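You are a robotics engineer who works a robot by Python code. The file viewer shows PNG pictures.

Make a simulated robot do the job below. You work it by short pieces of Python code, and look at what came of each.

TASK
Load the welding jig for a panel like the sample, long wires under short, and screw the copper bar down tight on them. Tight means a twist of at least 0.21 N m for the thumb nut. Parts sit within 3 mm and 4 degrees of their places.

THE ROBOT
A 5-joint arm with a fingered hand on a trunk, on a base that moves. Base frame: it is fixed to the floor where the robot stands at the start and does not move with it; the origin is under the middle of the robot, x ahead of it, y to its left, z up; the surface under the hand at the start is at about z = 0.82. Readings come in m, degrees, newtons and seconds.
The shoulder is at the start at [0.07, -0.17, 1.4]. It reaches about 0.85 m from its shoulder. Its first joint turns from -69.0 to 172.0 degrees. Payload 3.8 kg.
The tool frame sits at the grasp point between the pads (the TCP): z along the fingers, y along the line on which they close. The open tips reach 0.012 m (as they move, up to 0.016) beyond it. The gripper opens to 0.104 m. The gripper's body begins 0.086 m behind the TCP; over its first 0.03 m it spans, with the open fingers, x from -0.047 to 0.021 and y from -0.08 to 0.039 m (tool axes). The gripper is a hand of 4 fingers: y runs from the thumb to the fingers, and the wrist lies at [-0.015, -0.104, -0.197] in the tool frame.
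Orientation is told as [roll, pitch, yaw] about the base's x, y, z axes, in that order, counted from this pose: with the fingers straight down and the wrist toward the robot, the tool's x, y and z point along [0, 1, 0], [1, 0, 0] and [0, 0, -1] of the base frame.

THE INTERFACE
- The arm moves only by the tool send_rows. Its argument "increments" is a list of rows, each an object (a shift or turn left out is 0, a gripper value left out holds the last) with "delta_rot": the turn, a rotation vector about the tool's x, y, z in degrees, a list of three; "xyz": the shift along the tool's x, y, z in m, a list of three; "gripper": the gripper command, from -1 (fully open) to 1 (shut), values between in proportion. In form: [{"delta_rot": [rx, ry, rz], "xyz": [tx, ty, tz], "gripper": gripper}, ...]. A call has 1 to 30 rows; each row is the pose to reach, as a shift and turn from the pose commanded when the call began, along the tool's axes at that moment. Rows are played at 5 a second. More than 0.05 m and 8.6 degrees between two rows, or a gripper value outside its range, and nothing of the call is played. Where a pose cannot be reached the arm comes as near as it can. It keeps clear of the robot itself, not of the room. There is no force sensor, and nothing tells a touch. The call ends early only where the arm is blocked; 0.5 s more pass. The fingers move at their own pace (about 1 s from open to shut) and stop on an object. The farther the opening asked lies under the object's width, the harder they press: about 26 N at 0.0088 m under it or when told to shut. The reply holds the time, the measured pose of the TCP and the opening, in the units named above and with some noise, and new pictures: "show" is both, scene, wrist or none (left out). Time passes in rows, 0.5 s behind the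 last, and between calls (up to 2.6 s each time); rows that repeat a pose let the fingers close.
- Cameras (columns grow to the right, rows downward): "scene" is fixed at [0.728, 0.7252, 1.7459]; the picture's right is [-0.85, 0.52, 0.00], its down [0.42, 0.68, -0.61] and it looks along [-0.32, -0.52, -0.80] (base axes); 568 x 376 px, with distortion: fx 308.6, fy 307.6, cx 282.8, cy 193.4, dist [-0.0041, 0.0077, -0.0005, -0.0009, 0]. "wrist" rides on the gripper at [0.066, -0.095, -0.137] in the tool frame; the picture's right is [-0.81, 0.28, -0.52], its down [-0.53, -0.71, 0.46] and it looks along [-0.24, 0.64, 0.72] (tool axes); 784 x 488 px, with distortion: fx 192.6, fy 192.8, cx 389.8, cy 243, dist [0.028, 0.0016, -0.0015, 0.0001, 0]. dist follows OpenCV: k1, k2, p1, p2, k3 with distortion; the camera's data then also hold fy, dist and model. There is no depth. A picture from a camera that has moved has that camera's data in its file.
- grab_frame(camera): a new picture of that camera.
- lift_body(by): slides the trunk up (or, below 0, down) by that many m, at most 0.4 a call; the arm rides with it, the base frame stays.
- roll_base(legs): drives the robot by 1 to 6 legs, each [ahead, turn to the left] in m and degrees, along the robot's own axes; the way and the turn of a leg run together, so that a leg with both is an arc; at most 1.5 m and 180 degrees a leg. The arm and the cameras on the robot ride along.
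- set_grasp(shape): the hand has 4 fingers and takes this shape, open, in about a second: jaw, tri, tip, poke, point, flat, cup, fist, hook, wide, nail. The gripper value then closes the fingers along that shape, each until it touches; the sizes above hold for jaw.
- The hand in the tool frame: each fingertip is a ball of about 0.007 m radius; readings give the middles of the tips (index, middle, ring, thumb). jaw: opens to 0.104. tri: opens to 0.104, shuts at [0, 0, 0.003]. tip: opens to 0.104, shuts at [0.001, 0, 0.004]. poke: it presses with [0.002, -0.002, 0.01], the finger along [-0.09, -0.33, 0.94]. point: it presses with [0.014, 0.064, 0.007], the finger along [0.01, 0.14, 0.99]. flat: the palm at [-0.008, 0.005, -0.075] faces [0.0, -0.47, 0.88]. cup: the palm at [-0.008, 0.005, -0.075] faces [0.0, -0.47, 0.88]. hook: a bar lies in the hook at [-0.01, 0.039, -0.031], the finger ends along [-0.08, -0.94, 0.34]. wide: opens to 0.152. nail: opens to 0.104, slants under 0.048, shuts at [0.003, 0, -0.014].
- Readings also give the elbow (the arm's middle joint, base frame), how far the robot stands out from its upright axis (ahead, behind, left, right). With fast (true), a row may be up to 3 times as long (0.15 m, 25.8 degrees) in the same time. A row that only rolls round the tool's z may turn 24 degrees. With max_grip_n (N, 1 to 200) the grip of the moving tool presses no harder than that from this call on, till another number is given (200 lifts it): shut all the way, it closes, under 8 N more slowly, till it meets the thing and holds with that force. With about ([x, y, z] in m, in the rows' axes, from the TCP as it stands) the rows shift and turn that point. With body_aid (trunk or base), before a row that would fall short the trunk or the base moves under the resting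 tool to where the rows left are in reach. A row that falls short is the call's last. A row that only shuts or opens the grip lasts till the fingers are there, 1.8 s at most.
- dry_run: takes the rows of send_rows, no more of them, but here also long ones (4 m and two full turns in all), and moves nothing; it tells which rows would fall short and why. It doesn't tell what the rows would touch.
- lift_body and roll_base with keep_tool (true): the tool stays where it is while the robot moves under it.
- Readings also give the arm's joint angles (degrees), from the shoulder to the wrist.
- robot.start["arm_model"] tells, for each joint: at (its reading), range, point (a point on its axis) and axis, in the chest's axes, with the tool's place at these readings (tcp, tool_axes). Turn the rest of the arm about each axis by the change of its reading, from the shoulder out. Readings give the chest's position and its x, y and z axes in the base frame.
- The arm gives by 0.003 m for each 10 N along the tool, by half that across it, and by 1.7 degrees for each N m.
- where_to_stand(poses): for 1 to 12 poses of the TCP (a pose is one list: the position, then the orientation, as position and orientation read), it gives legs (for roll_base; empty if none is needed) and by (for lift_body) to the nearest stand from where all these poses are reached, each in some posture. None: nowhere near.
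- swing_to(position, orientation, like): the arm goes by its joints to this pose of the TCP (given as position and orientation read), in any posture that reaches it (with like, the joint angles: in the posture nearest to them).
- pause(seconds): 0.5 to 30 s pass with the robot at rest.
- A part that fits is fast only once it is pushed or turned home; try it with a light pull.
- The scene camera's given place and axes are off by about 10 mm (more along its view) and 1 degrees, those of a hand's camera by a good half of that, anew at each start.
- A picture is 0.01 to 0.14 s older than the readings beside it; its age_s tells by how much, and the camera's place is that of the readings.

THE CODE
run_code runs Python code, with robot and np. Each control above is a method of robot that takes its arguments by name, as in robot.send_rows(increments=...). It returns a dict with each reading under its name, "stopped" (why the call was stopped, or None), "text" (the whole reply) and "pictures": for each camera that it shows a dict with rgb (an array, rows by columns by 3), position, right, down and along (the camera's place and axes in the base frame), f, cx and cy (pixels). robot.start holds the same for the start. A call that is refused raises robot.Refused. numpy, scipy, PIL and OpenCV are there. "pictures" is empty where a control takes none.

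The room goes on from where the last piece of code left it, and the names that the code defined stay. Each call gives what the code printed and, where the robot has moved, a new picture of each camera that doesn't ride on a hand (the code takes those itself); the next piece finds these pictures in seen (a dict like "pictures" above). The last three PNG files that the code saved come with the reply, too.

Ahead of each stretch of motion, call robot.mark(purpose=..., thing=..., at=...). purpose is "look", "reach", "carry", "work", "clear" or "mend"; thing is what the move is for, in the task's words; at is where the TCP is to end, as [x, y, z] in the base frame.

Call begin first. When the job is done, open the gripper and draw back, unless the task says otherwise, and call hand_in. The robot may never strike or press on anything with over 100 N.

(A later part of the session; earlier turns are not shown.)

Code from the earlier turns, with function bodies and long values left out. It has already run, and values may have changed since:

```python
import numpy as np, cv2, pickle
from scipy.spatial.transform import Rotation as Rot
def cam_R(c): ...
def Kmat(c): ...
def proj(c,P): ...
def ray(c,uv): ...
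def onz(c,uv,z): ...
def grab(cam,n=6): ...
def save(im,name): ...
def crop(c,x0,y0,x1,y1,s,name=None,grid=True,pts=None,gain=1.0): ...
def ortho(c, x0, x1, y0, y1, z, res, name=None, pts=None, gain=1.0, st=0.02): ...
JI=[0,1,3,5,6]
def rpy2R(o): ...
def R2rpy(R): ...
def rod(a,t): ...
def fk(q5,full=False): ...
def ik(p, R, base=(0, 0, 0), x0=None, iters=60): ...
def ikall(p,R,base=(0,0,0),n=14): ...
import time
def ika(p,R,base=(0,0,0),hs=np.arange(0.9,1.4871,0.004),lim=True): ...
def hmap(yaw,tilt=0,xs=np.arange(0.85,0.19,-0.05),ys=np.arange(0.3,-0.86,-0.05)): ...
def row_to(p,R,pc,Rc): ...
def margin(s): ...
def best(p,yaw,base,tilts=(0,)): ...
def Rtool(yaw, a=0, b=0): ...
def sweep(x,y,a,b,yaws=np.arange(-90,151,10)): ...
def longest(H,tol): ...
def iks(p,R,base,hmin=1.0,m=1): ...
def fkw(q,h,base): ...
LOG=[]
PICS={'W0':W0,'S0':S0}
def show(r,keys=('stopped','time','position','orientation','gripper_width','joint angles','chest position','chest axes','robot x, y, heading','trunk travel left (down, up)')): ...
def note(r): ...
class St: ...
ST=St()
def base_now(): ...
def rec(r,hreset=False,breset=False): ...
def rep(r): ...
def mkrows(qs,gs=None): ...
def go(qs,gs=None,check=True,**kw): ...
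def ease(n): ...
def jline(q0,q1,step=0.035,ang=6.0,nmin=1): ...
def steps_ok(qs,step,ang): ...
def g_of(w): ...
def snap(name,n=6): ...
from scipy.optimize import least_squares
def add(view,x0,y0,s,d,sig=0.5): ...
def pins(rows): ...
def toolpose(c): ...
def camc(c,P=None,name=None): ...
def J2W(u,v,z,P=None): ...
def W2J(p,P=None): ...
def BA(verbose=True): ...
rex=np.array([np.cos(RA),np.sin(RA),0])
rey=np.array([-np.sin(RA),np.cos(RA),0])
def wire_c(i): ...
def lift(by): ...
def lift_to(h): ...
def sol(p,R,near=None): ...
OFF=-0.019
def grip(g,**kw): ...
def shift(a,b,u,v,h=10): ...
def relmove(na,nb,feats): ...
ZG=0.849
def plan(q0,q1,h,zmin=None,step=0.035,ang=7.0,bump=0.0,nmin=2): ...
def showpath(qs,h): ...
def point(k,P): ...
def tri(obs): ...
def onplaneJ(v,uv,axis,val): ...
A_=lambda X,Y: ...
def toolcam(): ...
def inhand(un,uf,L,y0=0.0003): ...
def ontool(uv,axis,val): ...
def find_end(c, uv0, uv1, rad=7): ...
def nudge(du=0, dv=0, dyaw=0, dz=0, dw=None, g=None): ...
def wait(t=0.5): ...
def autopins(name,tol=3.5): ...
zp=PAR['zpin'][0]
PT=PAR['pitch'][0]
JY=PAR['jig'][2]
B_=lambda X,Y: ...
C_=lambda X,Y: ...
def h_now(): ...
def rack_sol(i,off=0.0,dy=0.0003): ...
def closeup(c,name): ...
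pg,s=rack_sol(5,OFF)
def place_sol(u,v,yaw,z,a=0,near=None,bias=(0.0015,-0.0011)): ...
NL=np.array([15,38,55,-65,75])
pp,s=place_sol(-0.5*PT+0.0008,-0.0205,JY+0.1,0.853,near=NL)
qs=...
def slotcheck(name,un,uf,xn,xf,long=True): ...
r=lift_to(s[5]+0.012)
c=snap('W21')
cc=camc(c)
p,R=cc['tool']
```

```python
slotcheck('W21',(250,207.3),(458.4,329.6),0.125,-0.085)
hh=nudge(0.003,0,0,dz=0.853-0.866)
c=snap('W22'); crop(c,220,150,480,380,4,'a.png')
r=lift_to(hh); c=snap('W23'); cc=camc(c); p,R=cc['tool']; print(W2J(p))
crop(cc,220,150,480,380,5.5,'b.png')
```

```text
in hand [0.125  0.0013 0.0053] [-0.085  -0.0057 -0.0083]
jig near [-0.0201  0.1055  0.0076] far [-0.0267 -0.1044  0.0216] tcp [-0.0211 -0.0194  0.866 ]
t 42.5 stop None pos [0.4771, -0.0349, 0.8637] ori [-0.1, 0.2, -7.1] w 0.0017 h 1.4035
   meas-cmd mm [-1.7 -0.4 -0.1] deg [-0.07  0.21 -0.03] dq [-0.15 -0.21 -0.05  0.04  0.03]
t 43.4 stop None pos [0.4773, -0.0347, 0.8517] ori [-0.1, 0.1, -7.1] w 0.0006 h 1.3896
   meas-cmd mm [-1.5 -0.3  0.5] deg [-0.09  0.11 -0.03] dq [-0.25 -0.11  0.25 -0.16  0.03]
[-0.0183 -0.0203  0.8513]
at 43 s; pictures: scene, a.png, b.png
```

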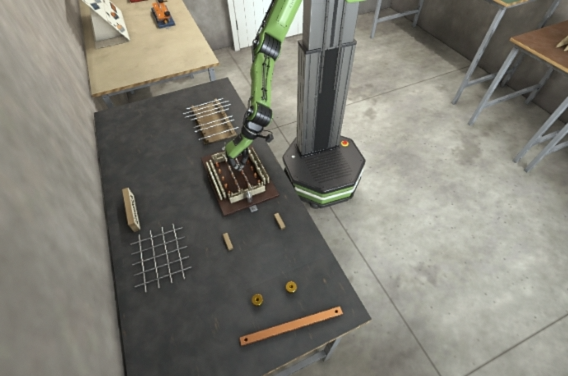

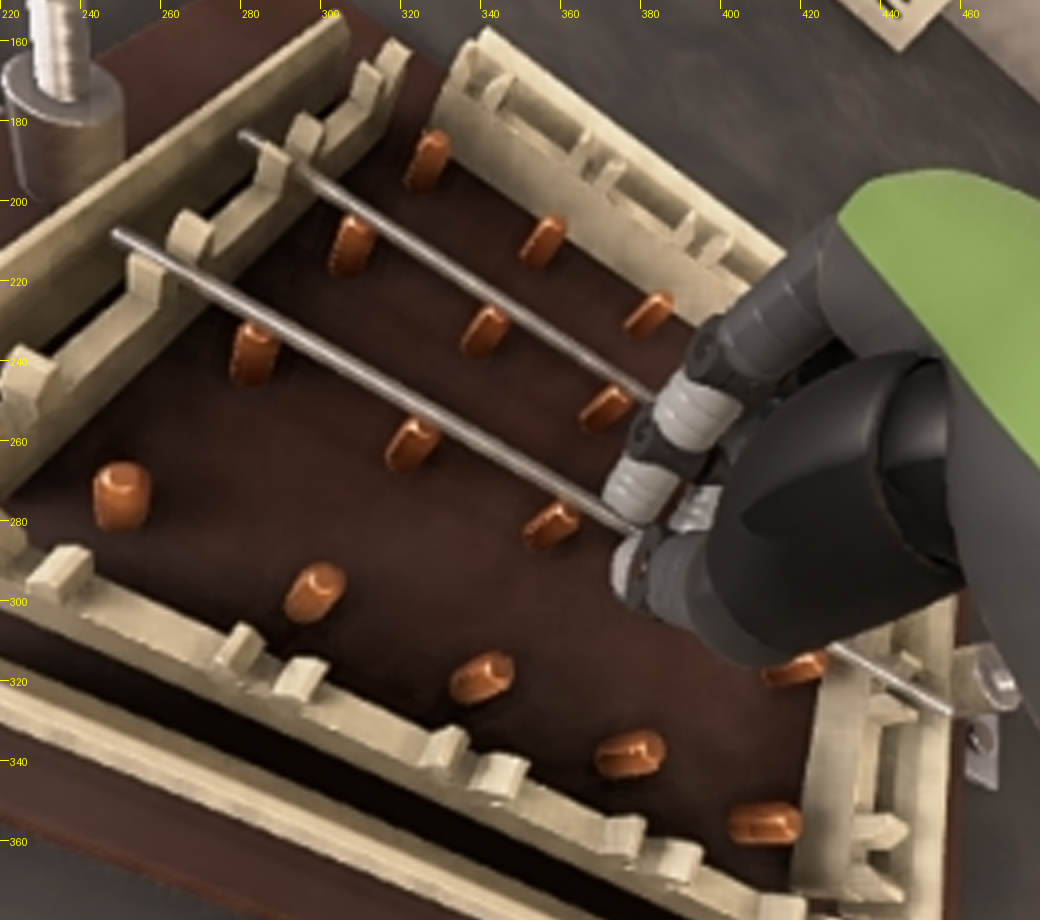

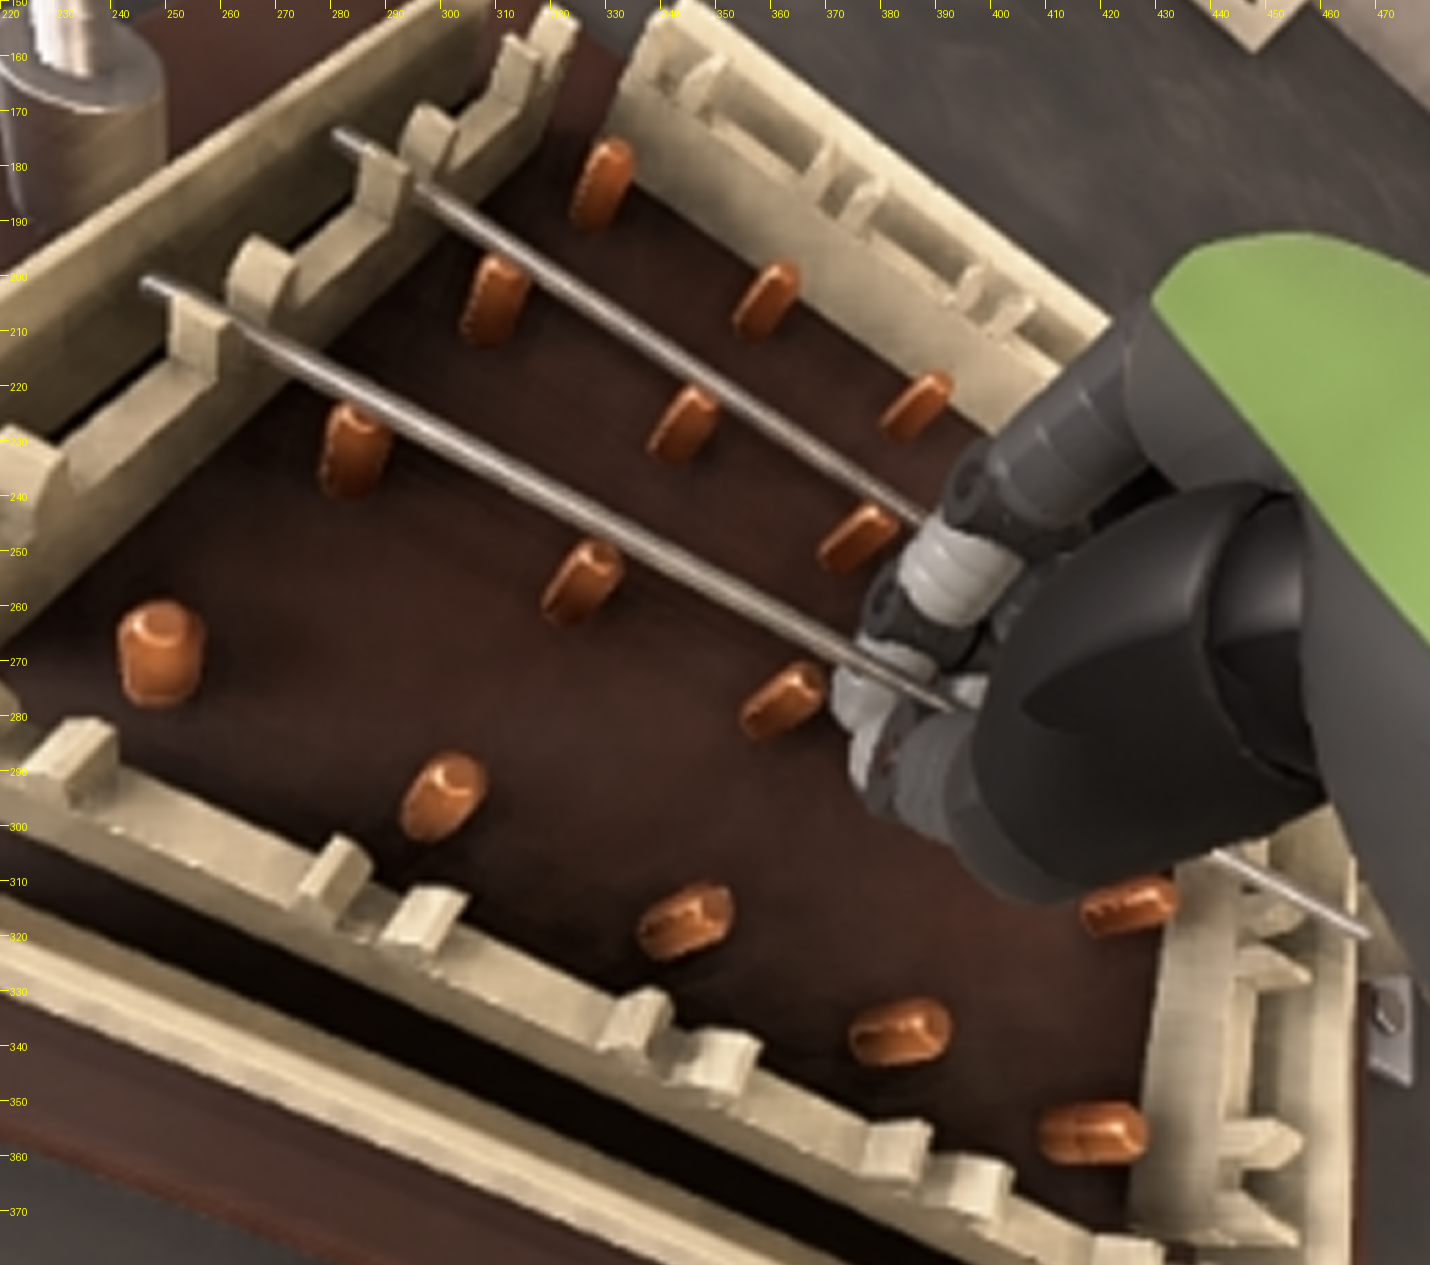

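```python
r=wait(); print(r['fingertips']); c=snap('W24'); cc=camc(c)
crop(cc,220,150,480,380,5.5,'a.png'); crop(cc,360,250,490,350,11,'b.png',gain=1.2)
```

```text
t 43.9 stop None pos [0.4773, -0.0348, 0.8515] ori [-0.1, 0.1, -7.1] w 0.0 h 1.3896
   meas-cmd mm [-1.5 -0.4  0.2] deg [-0.09  0.11 -0.03] dq [-0.25 -0.11  0.25 -0.16  0.13]
[[0.0082, 0.0052, 0.0031], [-0.0082, 0.0035, 0.0035], [-0.0251, -0.0041, -0.065], [0.0012, -0.0032, 0.0017]]
at 44 s; pictures: scene, a.png, b.png
```

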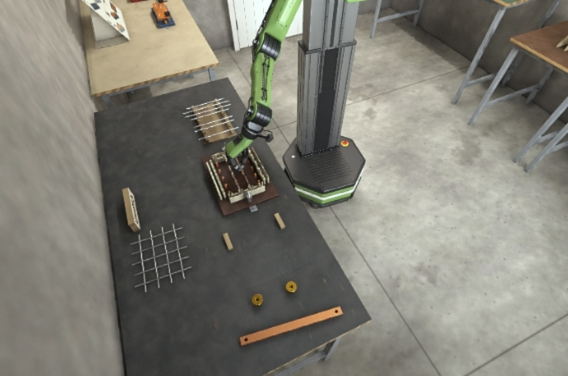

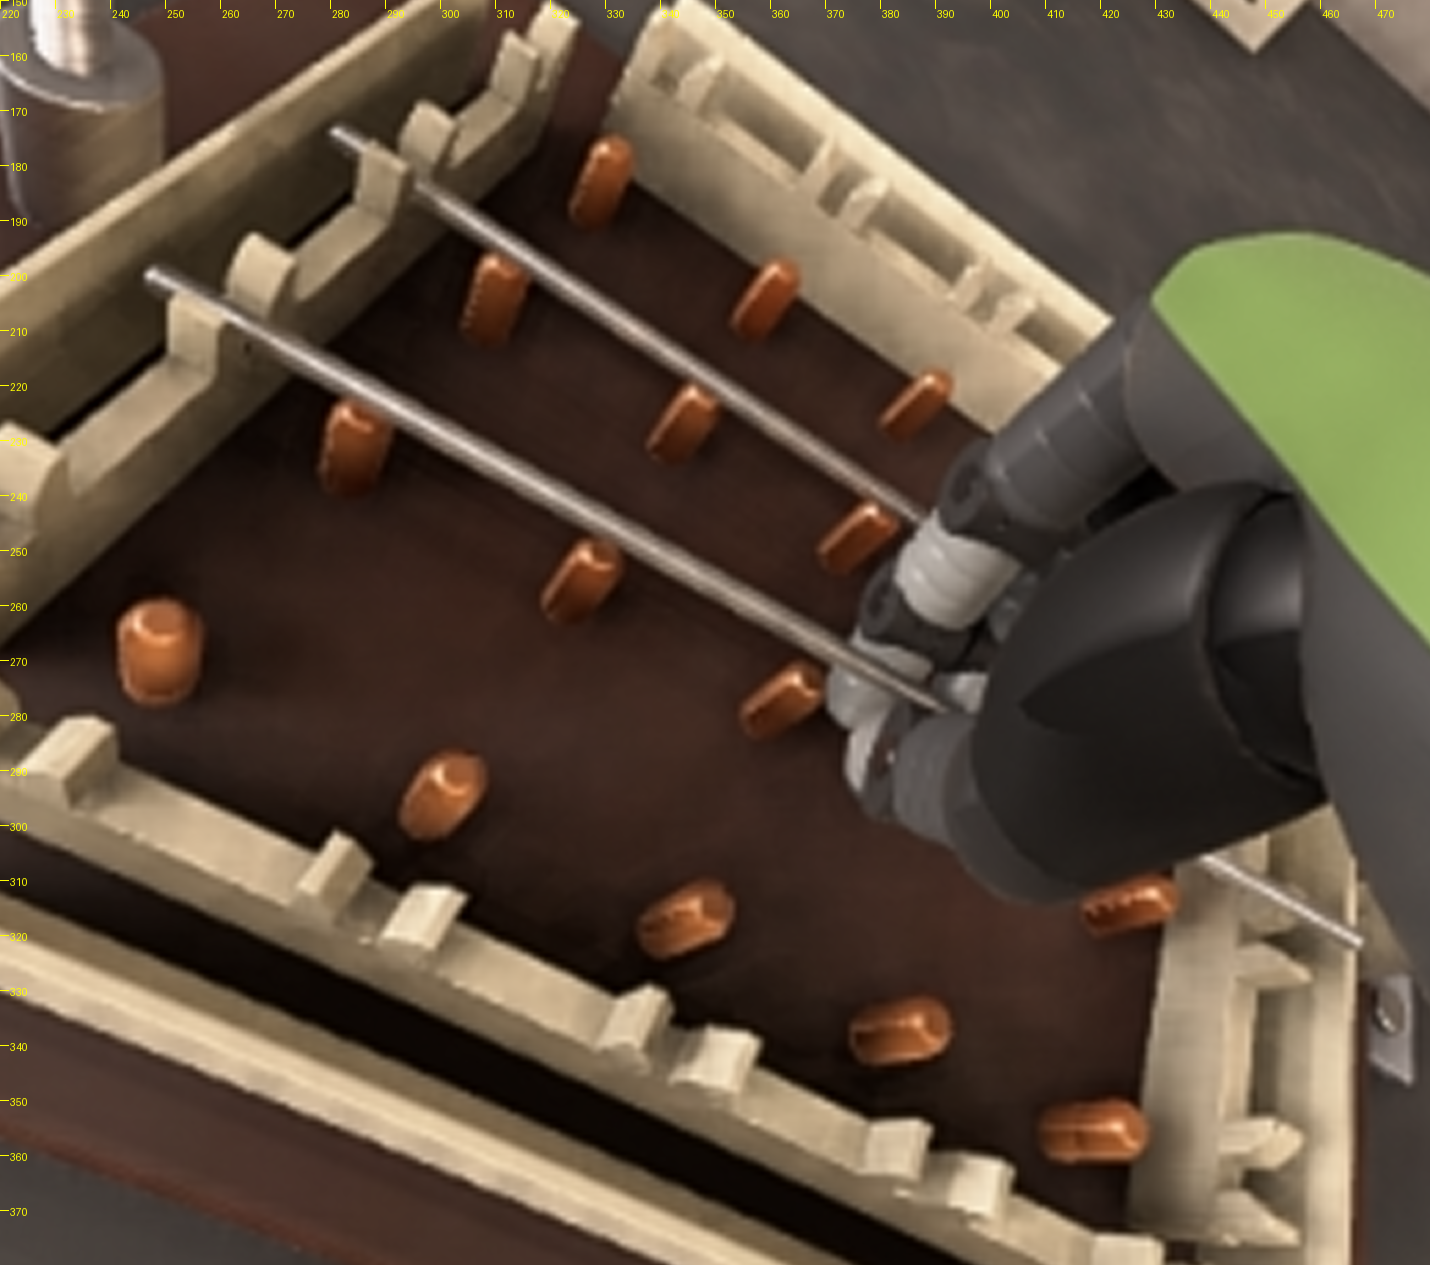

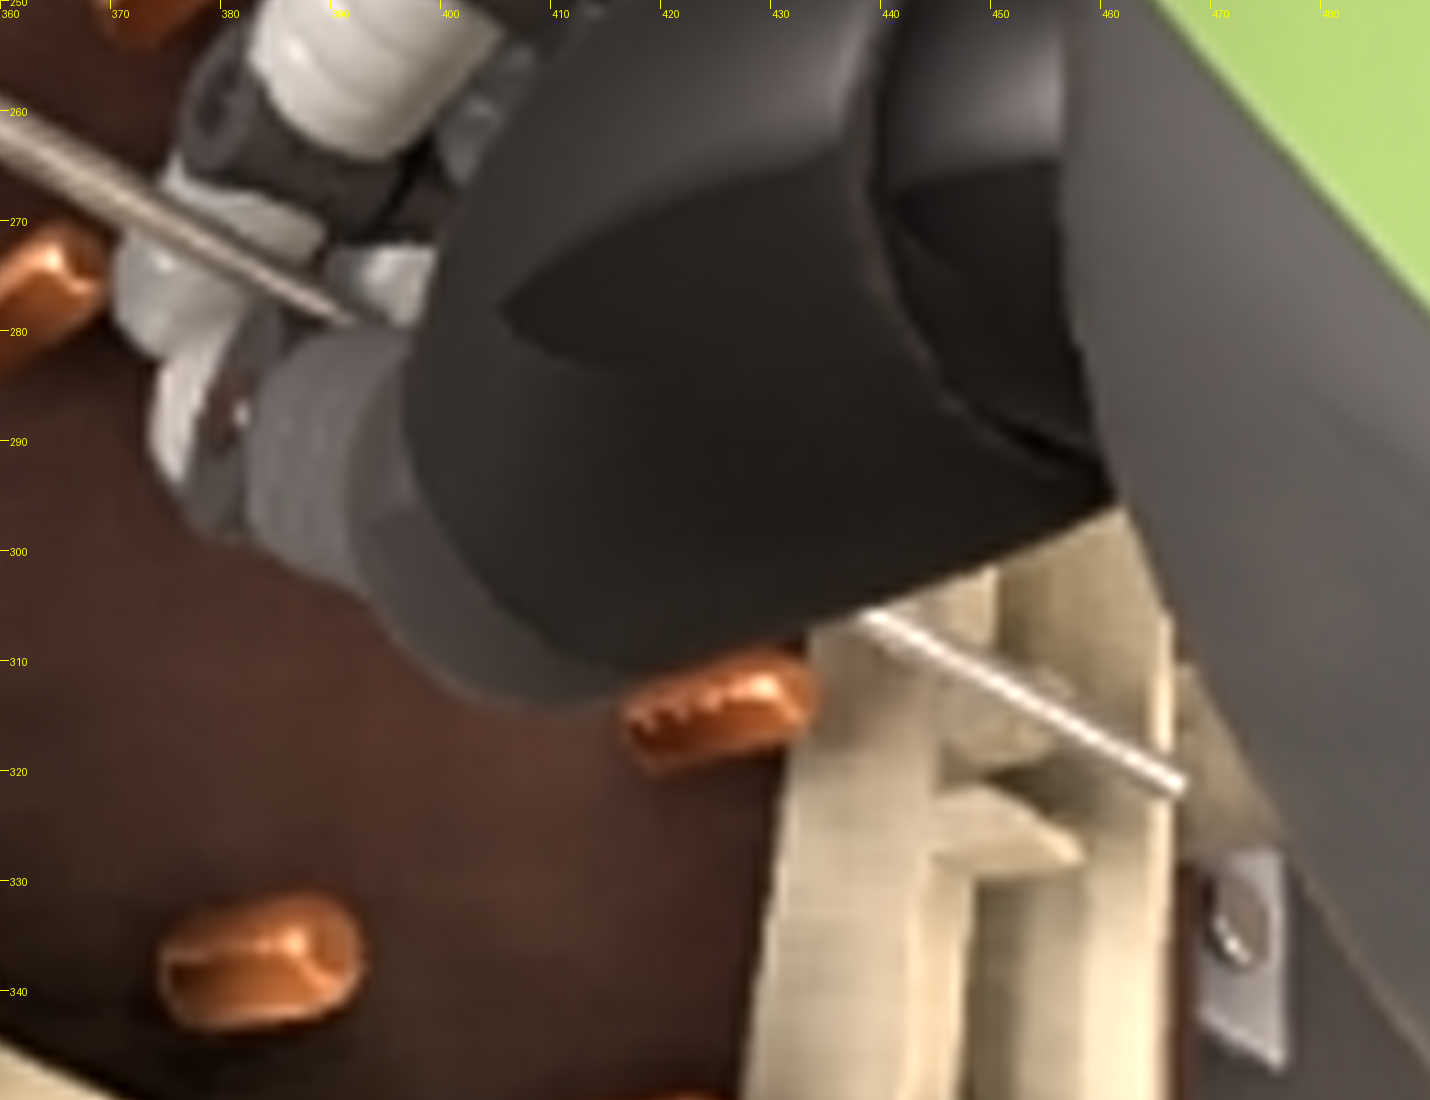

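```python
robot.mark(purpose='clear',thing='long wire',at=J2W(-0.5*PT,OFF,0.91).tolist())
r=robot.send_rows(increments=[{'gripper':g_of(w)} for w in (0.004,0.007,0.0105)]); rec(r); rep(r)
c=snap('W25'); crop(c,220,150,480,380,5.5,'a.png')
```

```text
t 45.1 stop None pos [0.4774, -0.0348, 0.8516] ori [-0.1, 0.1, -7.1] w 0.0109 h 1.3896
   meas-cmd mm [-1.4 -0.5  0.2] deg [-0.09  0.11 -0.03] dq [-0.25 -0.11  0.25 -0.16  0.13]
at 45 s; pictures: scene, a.png
```

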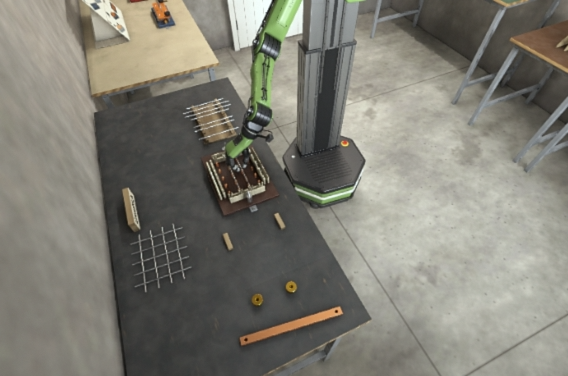

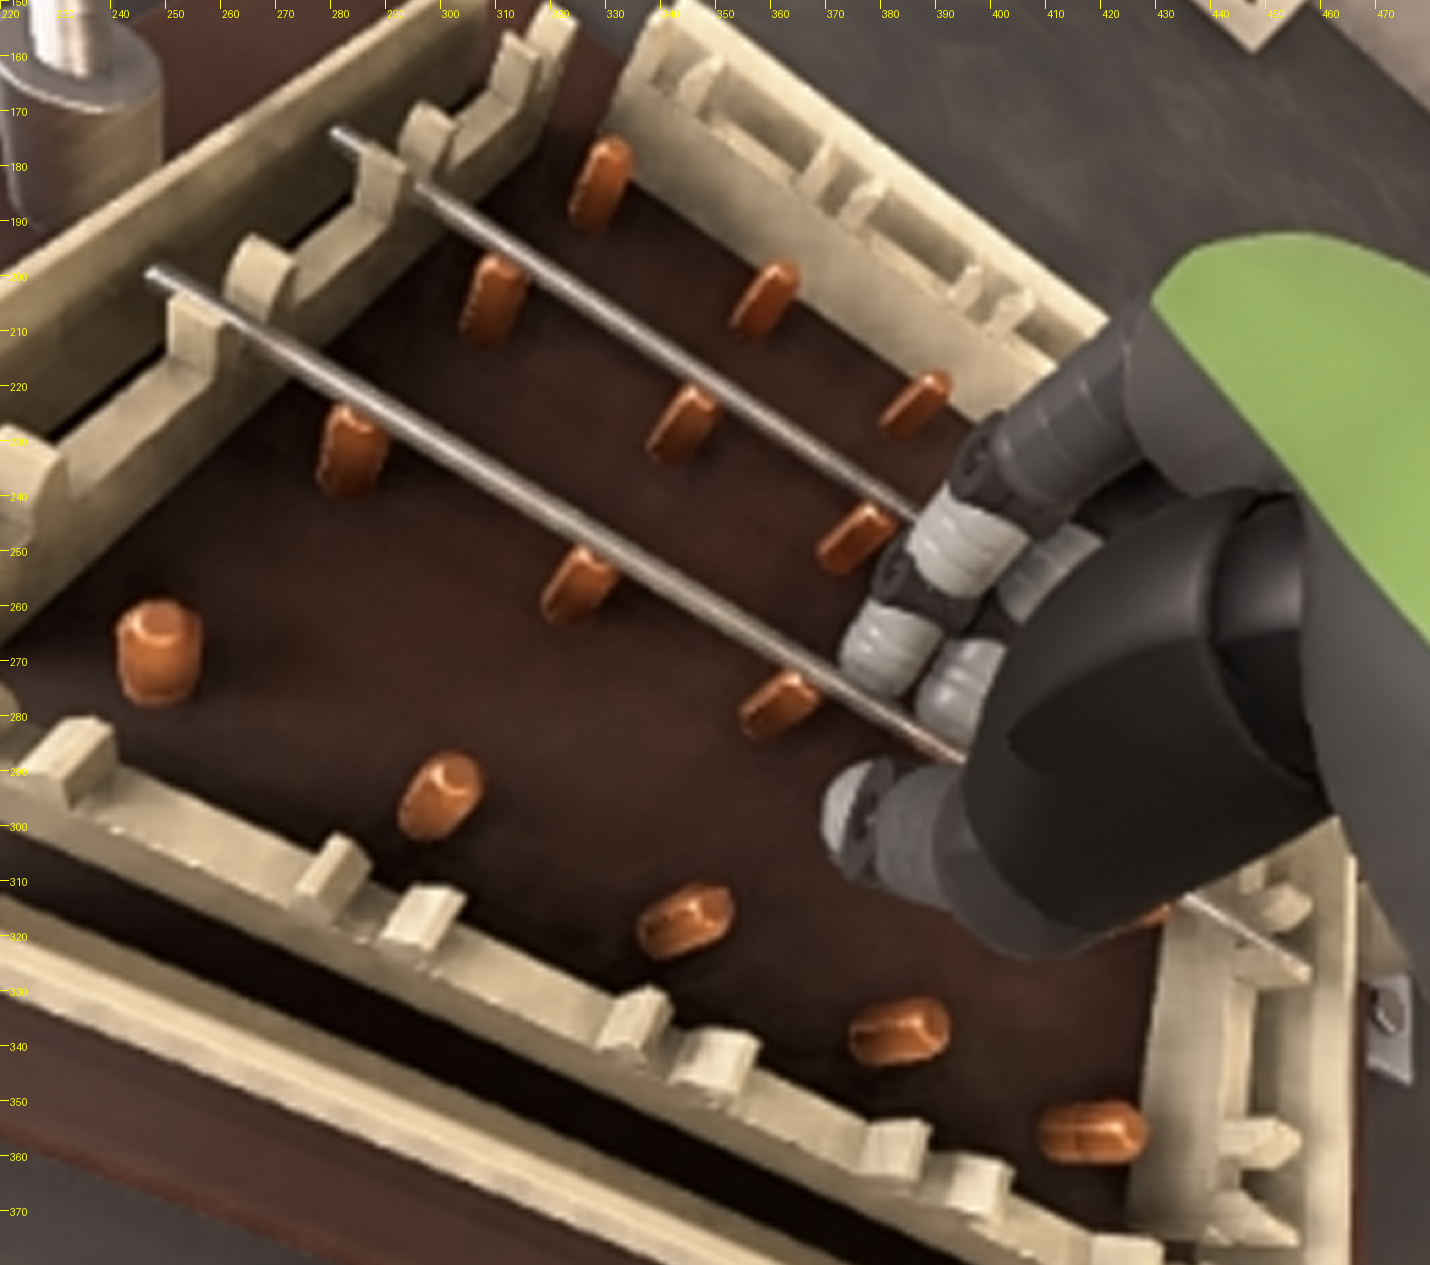

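```python
r=lift_to(1.44); c=snap('W26'); crop(c,150,150,480,420,4,'b.png')
pg,s=rack_sol(7,OFF+0.0005)
robot.mark(purpose='reach',thing='long wire',at=pg.tolist())
qs=plan(ST.q,s[:5],h_now(),step=0.04,ang=7.5,bump=0.005); r=go(qs)
r=lift_to(s[5]); c=snap('W27'); closeup(c,'a.png')
```

```text
t 46.3 stop None pos [0.4776, -0.0352, 0.9033] ori [-0.1, 0.0, -7.1] w 0.011 h 1.4406
   meas-cmd mm [-1.2 -0.9  0.2] deg [-0.1   0.01 -0.03] dq [-0.45 -0.01  0.55 -0.26  0.23]
Traceback (most recent call last):
  File "code46", line 5, in <module>
    qs=plan(ST.q,s[:5],h_now(),step=0.04,ang=7.5,bump=0.005); r=go(qs)
                                                                ~~^^^^
  File "code15", line 28, in go
    if 'every row is in reach' not in d['text']: raise RuntimeError(d['text'])
                                                 ^^^^^^^^^^^^^^^^^^^^^^^^^^^^^
RuntimeError: would fall short: row 15, 16, 17 (row 15: the arm can't take that pose from this posture; short by 0.022 m and 2.0 degrees; no clear posture reaches the last pose from here; with body_aid the robot looks for a place from which the rows are in reach)
fingertips at the last pose, as now bent (base frame): [[0.457, -0.403, 0.931], [0.473, -0.406, 0.931], [0.487, -0.427, 0.99], [0.462, -0.431, 0.932]]
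at 46 s; pictures: scene, b.png
```

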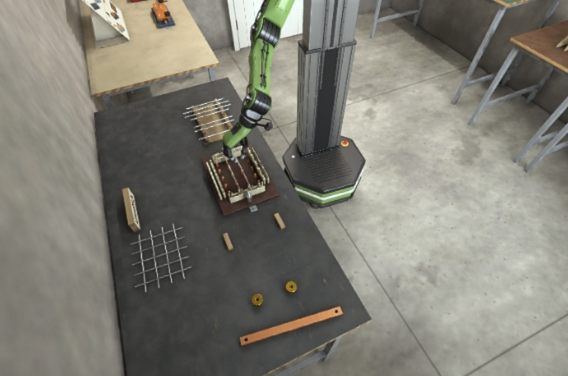

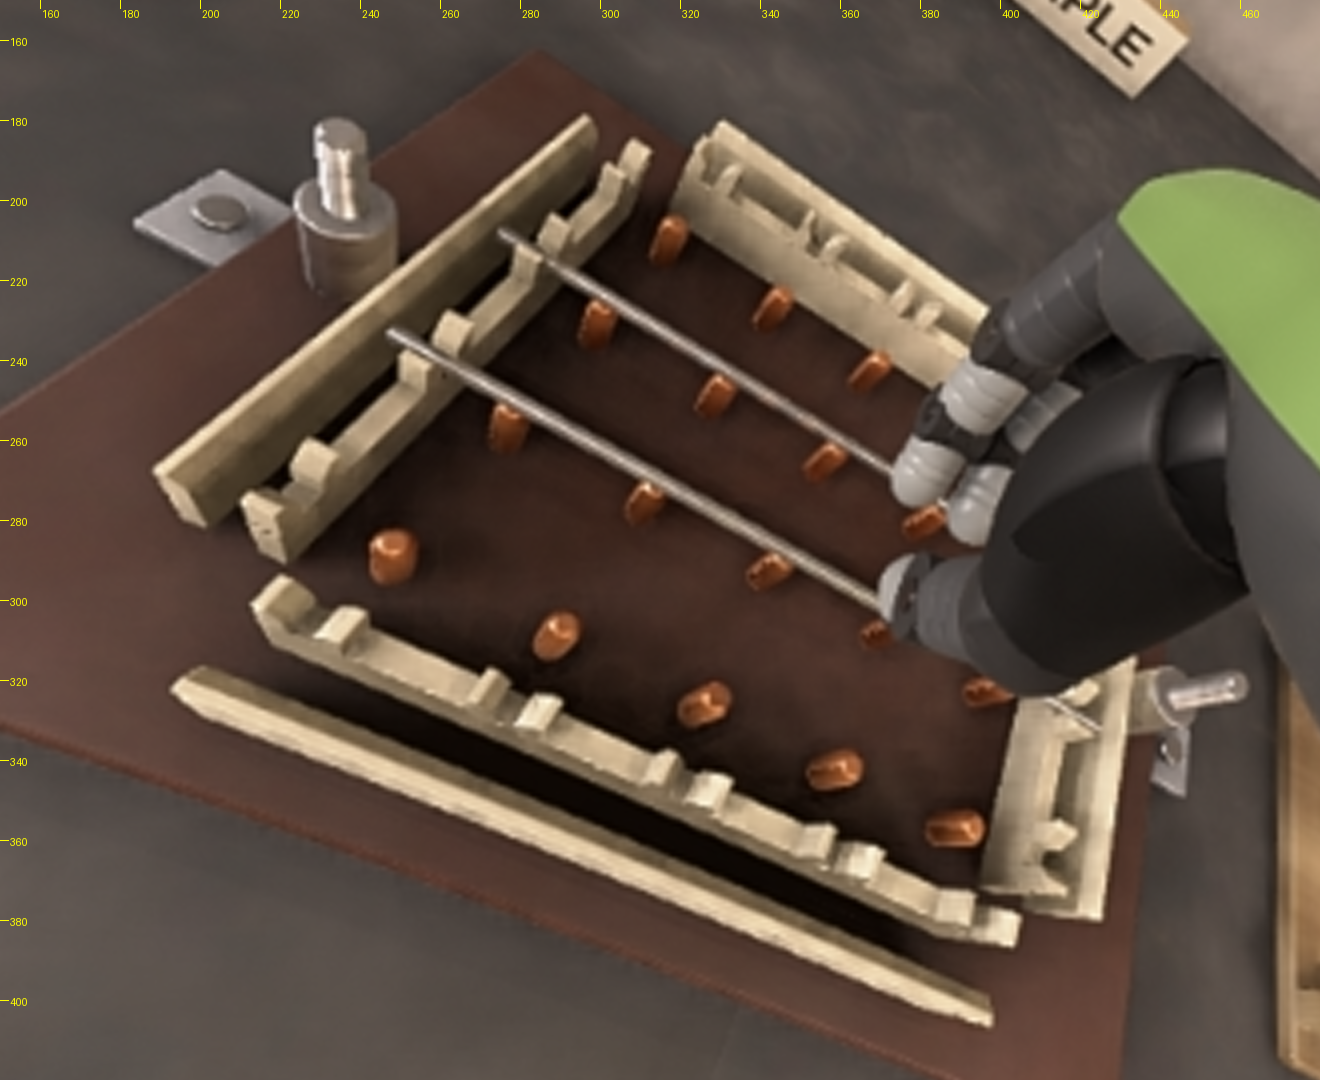

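```python
B=base_now()
for r in LOG[2:]:
    q=np.array(r['joint angles'])[JI]; h=1.4874-r['trunk travel left (down, up)'][1]
    p,R=fkw(q,h,B); print(r['time'],q,np.round((np.array(r['position'])-p)*1000,1),np.round(Rot.from_matrix(rpy2R(r['orientation'])@R.T).as_rotvec(degrees=True),2))
def probe(qs,dzs):
    out=[]
    for dz in dzs:
        rows=[]
        for k,q in enumerate(qs):
            p,R=fk(q); rows.append(row_to(p+[0,0,dz*(k+1)/len(qs)],R,ST.p,ST.R))
        t=robot.dry_run(increments=rows)['text']; out.append((dz,'ok' if 'every row' in t else t[17:35]))
    return out
print(probe(qs,[-0.008,-0.006,-0.004,-0.002,-0.001,0,0.001,0.002,0.004,0.006,0.008]))
```

```text
6.3 [-53.  100.6  62.5  27.4 100.6] [ 1.2  0.2 -0.6] [0.   0.09 0.04]
8.8 [-54.5  72.3  62.4  31.7  67.1] [-0.2 -0.1 -0.1] [ 0.07 -0.03  0.01]
9.9 [-54.3  72.9  57.   36.8  68.2] [ 0.9 -0.9 -0.3] [-0.06  0.12  0.07]
11.0 [-54.3  72.9  56.9  36.8  68.2] [ 1.6 -0.1 -1.2] [-0.01  0.18  0.13]
12.1 [-54.3  73.   57.   36.8  68.2] [-0.2  0.7  0.5] [-0.05  0.17 -0.01]
13.6 [-54.3  72.9  57.   36.7  68.1] [ 0.1 -1.  -0.8] [-0.01  0.24  0.05]
14.4 [-54.2  72.9  56.8  36.9  68.1] [-0.5  0.1  0.2] [0.07 0.04 0.05]
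15.5 [-54.3  72.9  57.   36.8  68.2] [ 1.6  0.5 -0.1] [ 0.01 -0.1  -0.03]
17.6 [-54.3  72.9  57.   36.7  68.2] [ 0.2 -0.3 -1.4] [-0.03  0.09  0.03]
21.8 [ 19.   38.   46.6 -58.1  73.7] [-0.9  0.7 -1.4] [0.08 0.04 0.05]
22.5 [ 19.1  38.   46.2 -58.   74. ] [-0.7 -0.6 -1.4] [-0.17  0.1   0.06]
23.7 [ 19.8  37.8  44.8 -57.1  73.6] [0.4 0.2 1.3] [-0.15  0.14 -0.04]
24.2 [ 19.6  37.8  45.1 -57.3  73.7] [ 0.6 -0.7 -0. ] [-0.09  0.14 -0.01]
25.0 [ 20.   37.4  42.6 -53.8  71.7] [ 0.1 -1.   0.7] [ 0.    0.1  -0.02]
25.9 [ 19.9  37.3  42.5 -53.7  71.8] [-0.4  0.2  2.4] [ 0.02 -0.01  0.02]
26.9 [ 20.   37.4  42.4 -53.7  71.7] [-0.   0.1  2.2] [ 0.07 -0.04 -0.06]
28.1 [ 19.6  37.5  43.4 -54.4  72. ] [ 0.7 -0.2  0.7] [-0.03  0.01  0.04]
32.0 [-54.7  65.9  47.3  46.5  61. ] [ 0.3  0.2 -0.9] [0.01 0.05 0.22]
33.7 [-54.6  65.9  47.2  46.6  60.9] [-0.2  0.1 -0. ] [-0.08  0.14  0.14]
35.4 [-54.7  65.9  47.4  46.6  61. ] [ 0.1  0.7 -0.4] [-0.09  0.03  0.11]
37.0 [-54.7  65.9  47.4  46.6  60.9] [ 0.7 -0.9 -1.7] [-0.08  0.09  0.03]
40.8 [ 11.7  37.1  61.5 -67.4  78.1] [ 0.3  0.5 -0.2] [ 0.06 -0.01  0.02]
41.9 [ 11.8  36.9  60.9 -66.7  77.9] [0.4 1.1 3.7] [-0.02  0.04 -0.14]
42.5 [ 12.4  36.8  59.5 -65.9  77.6] [0.6 0.2 3.3] [ 0.02 -0.03 -0.05]
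43.4 [ 12.3  36.9  59.8 -66.1  77.6] [0.5 0.5 2.1] [ 0.05 -0.03 -0.09]
43.9 [ 12.3  36.9  59.8 -66.1  77.7] [0.5 0.3 1.9] [-0.01 -0.02 -0.01]
45.1 [ 12.3  36.9  59.8 -66.1  77.7] [0.6 0.3 2. ] [-0.01 -0.02 -0.01]
46.3 [ 12.1  37.   60.1 -66.2  77.8] [0.5 0.6 1. ] [-0.01  0.   -0.02]
[(-0.008, 'ok'), (-0.006, 'ok'), (-0.004, 'ok'), (-0.002, ' row 16, 17 (row 1'), (-0.001, ' row 16, 17 (row 1'), (0, ' row 15, 16, 17 (r'), (0.001, ' row 13, 15, 16, 1'), (0.002, ' row 13, 14, 15, 1'), (0.004, ' row 12, 13, 14, 1'), (0.006, ' row 11, 12, 13, 1'), (0.008, ' row 11, 12, 13, 1')]
at 46 s; pictures: scene
```

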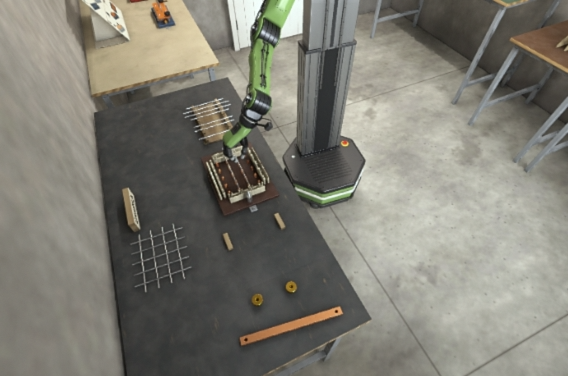

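```python
KEY='fingertips at the last pose, as now bent (base frame)'
def cmd_pose():
    rows=[([0.6,0,0],[0,0,0]),([-0.6,0,0],[180,0,0]),([0,0.6,0],[0,180,0]),([0,-0.6,0],[0,0,180]),([0.0003,0.0004,0.0005],[0,0,0])]
    Y=[np.array(robot.dry_run(increments=[{'xyz':t,'delta_rot':r}])[KEY]) for t,r in rows]
    p0,R0_=fkw(ST.q,h_now(),base_now())
    def f(x):
        R=Rot.from_rotvec(x[3:6]).as_matrix()@R0_; T=x[6:].reshape(4,3)
        return np.concatenate([(p0+x[:3]+(np.array(t)+Rot.from_rotvec(r,degrees=True).apply(T))@R.T-y).ravel() for (t,r),y in zip(rows,Y)])
    r=least_squares(f,np.zeros(18)); x=r.x
    return p0+x[:3],Rot.from_rotvec(x[3:6]).as_matrix()@R0_,x[:3],np.degrees(x[3:6]),x[6:].reshape(4,3),np.sqrt(np.mean(r.fun**2))
t=time.time(); o=cmd_pose(); print(o,time.time()-t); print(LOG[-1]['position'],LOG[-1]['fingertips'])
```

```text
(array([ 0.4774, -0.0356,  0.9035]), array([[ 0.1242,  0.9923,  0.0007],
       [ 0.9923, -0.1242, -0.001 ],
       [-0.0009,  0.0008, -1.    ]]), array([-0.0014, -0.0012,  0.0004]), array([-0.0545, -0.0421, -0.0647]), array([[ 0.0081,  0.013 ,  0.004 ],
       [-0.0079,  0.012 ,  0.004 ],
       [-0.0251, -0.007 , -0.055 ],
       [-0.0001, -0.0141,  0.003 ]]), np.float64(0.00023063952059934067)) 2.5412282943725586
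[0.4776, -0.0352, 0.9033] [[0.0072, 0.013, 0.0041], [-0.0076, 0.0119, 0.0029], [-0.0253, -0.0073, -0.0546], [-0.0002, -0.0138, 0.0032]]
at 46 s; pictures: scene
```

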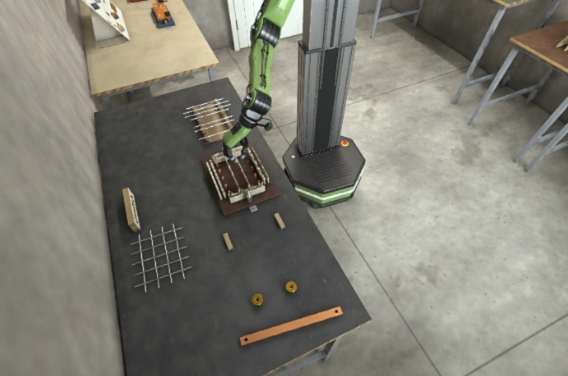

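```python
def sync(verbose=True):
    p,R,dp,dr,T,e=cmd_pose(); B=base_now(); Rb=rod([0,0,1],np.radians(B[2]))
    ST.p=Rb.T@(p-[B[0],B[1],h_now()]); ST.R=Rb.T@R; ST.tips=T
    if verbose: print('   sync mm',np.round(dp*1000,1),np.round(dr,2))
    return p,R
sync()
for i in (5,7,8):
    pg,s=rack_sol(i,OFF+0.0005); qs=plan(ST.q,s[:5],h_now(),step=0.04,ang=7.5,bump=0.005)
    print(i,probe(qs,[-0.016,-0.012,-0.009,-0.007,-0.005,-0.003,-0.001,0,0.001,0.003]))
print(base_now(),h_now())
```

```text
sync mm [-1.4 -1.2  0.4] [-0.05 -0.04 -0.06]
5 [(-0.016, ' row 11, 12, 13, 1'), (-0.012, ' row 12, 13, 14, 1'), (-0.009, ' row 14, 15 (row 1'), (-0.007, 'ok'), (-0.005, 'ok'), (-0.003, 'ok'), (-0.001, 'ok'), (0, 'ok'), (0.001, ' row 16, 17 (row 1'), (0.003, ' row 16, 17 (row 1')]
7 [(-0.016, ' row 11, 12, 13, 1'), (-0.012, ' row 11, 12, 13, 1'), (-0.009, ' row 14, 15 (row 1'), (-0.007, 'ok'), (-0.005, 'ok'), (-0.003, 'ok'), (-0.001, 'ok'), (0, ' row 16, 17 (row 1'), (0.001, ' row 16, 17 (row 1'), (0.003, ' row 16, 17 (row 1')]
8 [(-0.016, ' row 10, 11, 12, 1'), (-0.012, ' row 11, 12, 13, 1'), (-0.009, 'ok'), (-0.007, 'ok'), (-0.005, 'ok'), (-0.003, 'ok'), (-0.001, ' row 15, 16 (row 1'), (0, ' row 15, 16, 17 (r'), (0.001, ' row 15, 16, 17 (r'), (0.003, ' row 15, 16, 17 (r')]
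(np.float64(-0.18339655172413794), np.float64(-0.3282758620689656), np.float64(76.82140539836784)) 1.4404285714285714
at 46 s; pictures: scene
```

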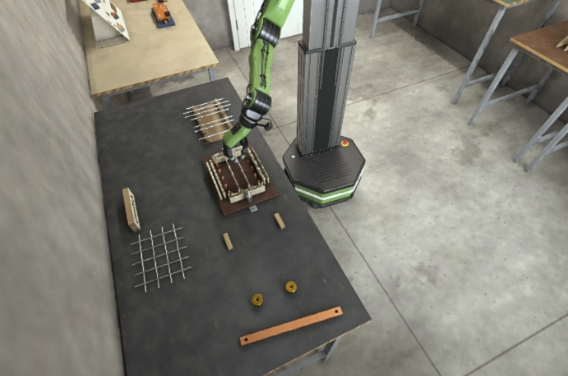

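```python
def okrows(qs,dzs):
    rows=[row_to(fk(q)[0]+[0,0,dz],fk(q)[1],ST.p,ST.R) for q,dz in zip(qs,dzs)]
    return 'every row' in robot.dry_run(increments=rows)['text']
def band(q,grid=np.arange(-0.012,0.0121,0.002)):
    qs=jline(ST.q,q,0.045,8.0,nmin=2); n=len(qs); ok=[dz for dz in grid if okrows(qs,dz*np.arange(1,n+1)/n)]
    return (round(min(ok)*1000),round(max(ok)*1000)) if ok else None
t=time.time()
for q in [ST.q,[7,37,74,-77,81],[28,39,30,-49,67],[12,51,77,-80,77],[-17,55,54,-5,74],[-54,73,57,37,68],[-52,108,68,25,103]]:
    print(np.round(q),band(np.array(q,float)))
print(time.time()-t)
```

```text
[ 13.  37.  60. -66.  78.] (-12, 12)
[  7  37  74 -77  81] (-12, 12)
[ 28  39  30 -49  67] (-8, 8)
[ 12  51  77 -80  77] (-12, 12)
[-17  55  54  -5  74] (-12, 12)
[-54  73  57  37  68] (-6, 0)
[-52 108  68  25 103] (-4, 0)
22.071642875671387
at 46 s; pictures: scene
```

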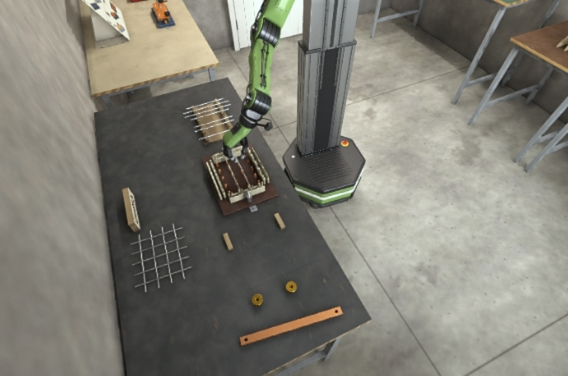

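```python
def go(qs,gs=None,offs=(0,-0.001,-0.002,-0.003,-0.004,-0.005,0.001,0.002),dosync=True,**kw):
    if dosync: sync(False)
    n=len(qs); dz0=float(np.clip(ST.p[2]-fk(ST.q)[0][2],-0.005,0.005))
    def rows_for(dz):
        rows=[]
        for k,q in enumerate(qs):
            p,R=fk(q); w=min(1,(k+1)/max(1,0.6*n)); row=row_to(p+[0,0,dz0*(1-w)+dz*w],R,ST.p,ST.R)
            if gs is not None and gs[k] is not None: row['gripper']=float(gs[k])
            rows.append(row)
        return rows
    okk=lambda dz:'every row is in reach' in robot.dry_run(increments=rows_for(dz))['text']
    for dz in offs:
        if okk(dz):
            if dz<0 and okk(dz-0.0007): dz-=0.0007
            break
    else: raise RuntimeError(robot.dry_run(increments=rows_for(0))['text'])
    r=robot.send_rows(increments=rows_for(dz),**kw)
    ST.q=np.array(qs[-1]).copy(); ST.p,ST.R=fk(ST.q); ST.p=ST.p+[0,0,dz]; rec(r); print('   dz',dz); rep(r); return r
def z_now():
    return 0.5*(ST.p[2]+h_now())+0.5*LOG[-1]['position'][2]
def lift_z(z): return lift(z-z_now())
pg,s=rack_sol(7,OFF+0.0005)
robot.mark(purpose='reach',thing='long wire',at=pg.tolist())
qs=plan(ST.q,s[:5],h_now(),step=0.04,ang=7.5,bump=0.005); r=go(qs); print(pg)
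r=lift_z(ZG); c=snap('W27'); closeup(c,'a.png')
```

```text
dz -0.0017000000000000001
t 50.3 stop None pos [0.4633, -0.4137, 0.9313] ori [0.1, -0.2, 83.0] w 0.011 h 1.4406
   meas-cmd mm [-2.2  2.5 -2.9] deg [0.21 0.07 0.05] dq [ 0.   -0.21  0.61 -0.48 -0.15]
[ 0.4655 -0.4162  0.849 ]
t 51.8 stop None pos [0.4638, -0.4144, 0.8489] ori [0.1, -0.3, 83.1] w 0.0112 h 1.3576
   meas-cmd mm [-1.7  1.8 -2.3] deg [0.31 0.06 0.15] dq [ 0.1  -0.11  0.31 -0.18 -0.15]
at 52 s; pictures: scene, a.png
```

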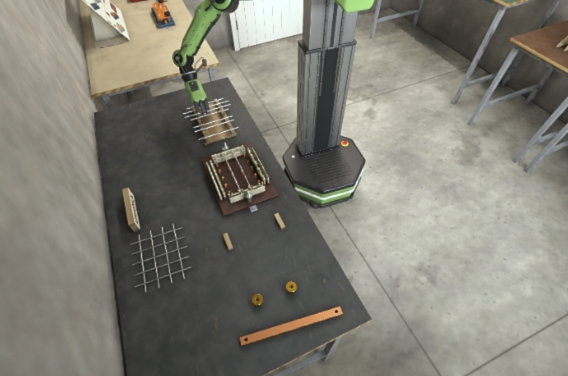

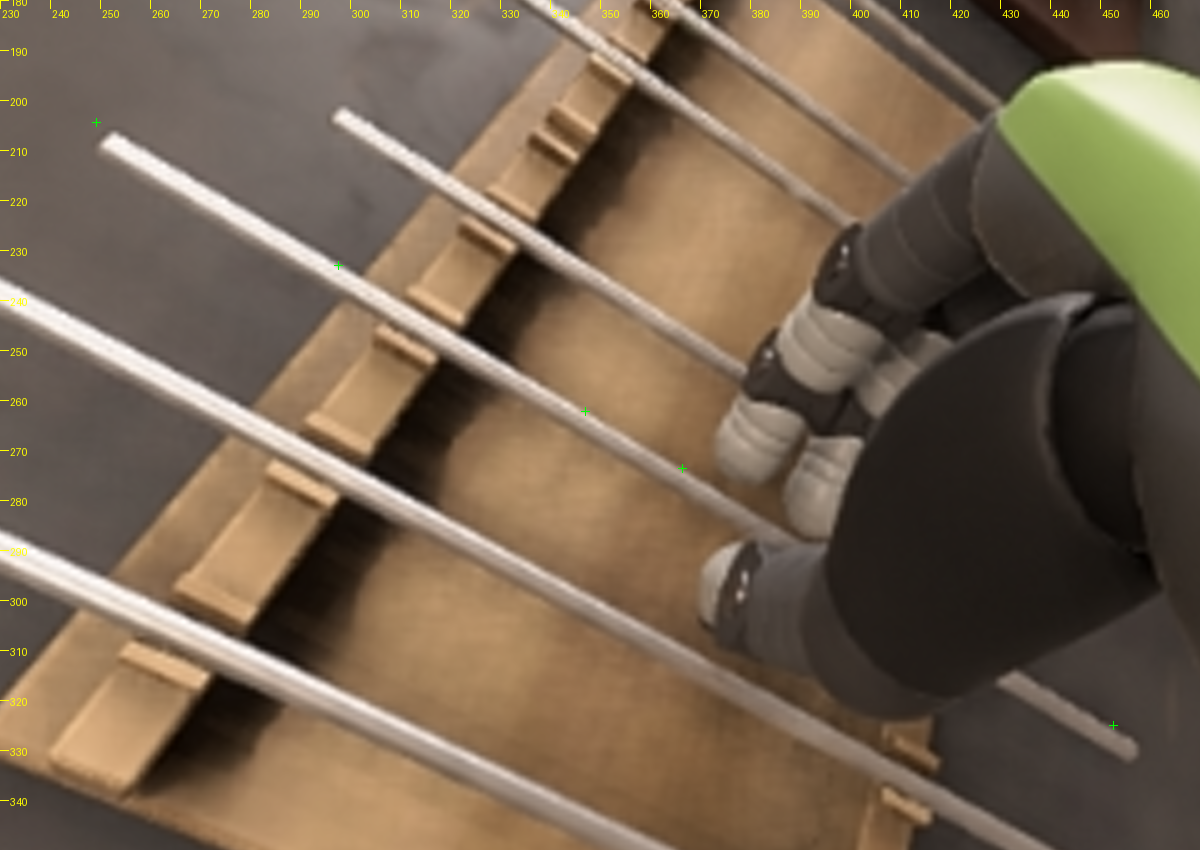

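```python
print(ontool((251.4,207.8),2,-0.003),ontool((456.8,330),2,-0.003))
def nudge(du=0,dv=0,dyaw=0,dw=None,g=None,dz=0.0):
    # small shift of the commanded pose (jig axes); the height follows the arm's reach surface, and is returned
    sync(False); B=base_now(); h=h_now(); p,R=fkw(ST.q,h,B)
    d=J2W(du,dv,0)-J2W(0,0,0) if dw is None else np.array(dw,float)
    x,e=ik(p+d,rod([0,0,1],np.radians(dyaw))@R,B,np.r_[ST.q,h]); assert e<1e-4,e
    p0,R0_=fk(ST.q); p1,R1=fk(x[:5]); dp=p1-p0+[0,0,dz]; dR=Rot.from_matrix(R1@R0_.T).as_rotvec()
    rows=[row_to(ST.p+dp*u,Rot.from_rotvec(dR*u).as_matrix()@ST.R,ST.p,ST.R) for u in (0.5,1)]
    if g is not None: rows[-1]['gripper']=float(g)
    d_=robot.dry_run(increments=rows)['text']
    if 'every row' not in d_: raise RuntimeError(d_)
    r=robot.send_rows(increments=rows); ST.q=x[:5].copy(); ST.p=ST.p+dp; ST.R=Rot.from_rotvec(dR).as_matrix()@ST.R; rec(r); rep(r); print('   z change mm',round(dp[2]*1000,1)); return r
r=nudge(0.002,-0.002); c=snap('W28'); closeup(c,'a.png')
```

```text
[ 0.1207 -0.0032 -0.003 ] [-0.0884 -0.004  -0.003 ]
t 52.7 stop None pos [0.4657, -0.416, 0.8523] ori [0.1, -0.2, 83.0] w 0.0111 h 1.3575
   meas-cmd mm [-1.5  2.5 -1.2] deg [0.21 0.07 0.05] dq [ 0.1  -0.09  0.43 -0.3  -0.04]
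   z change mm 2.3
at 53 s; pictures: scene, a.png
```

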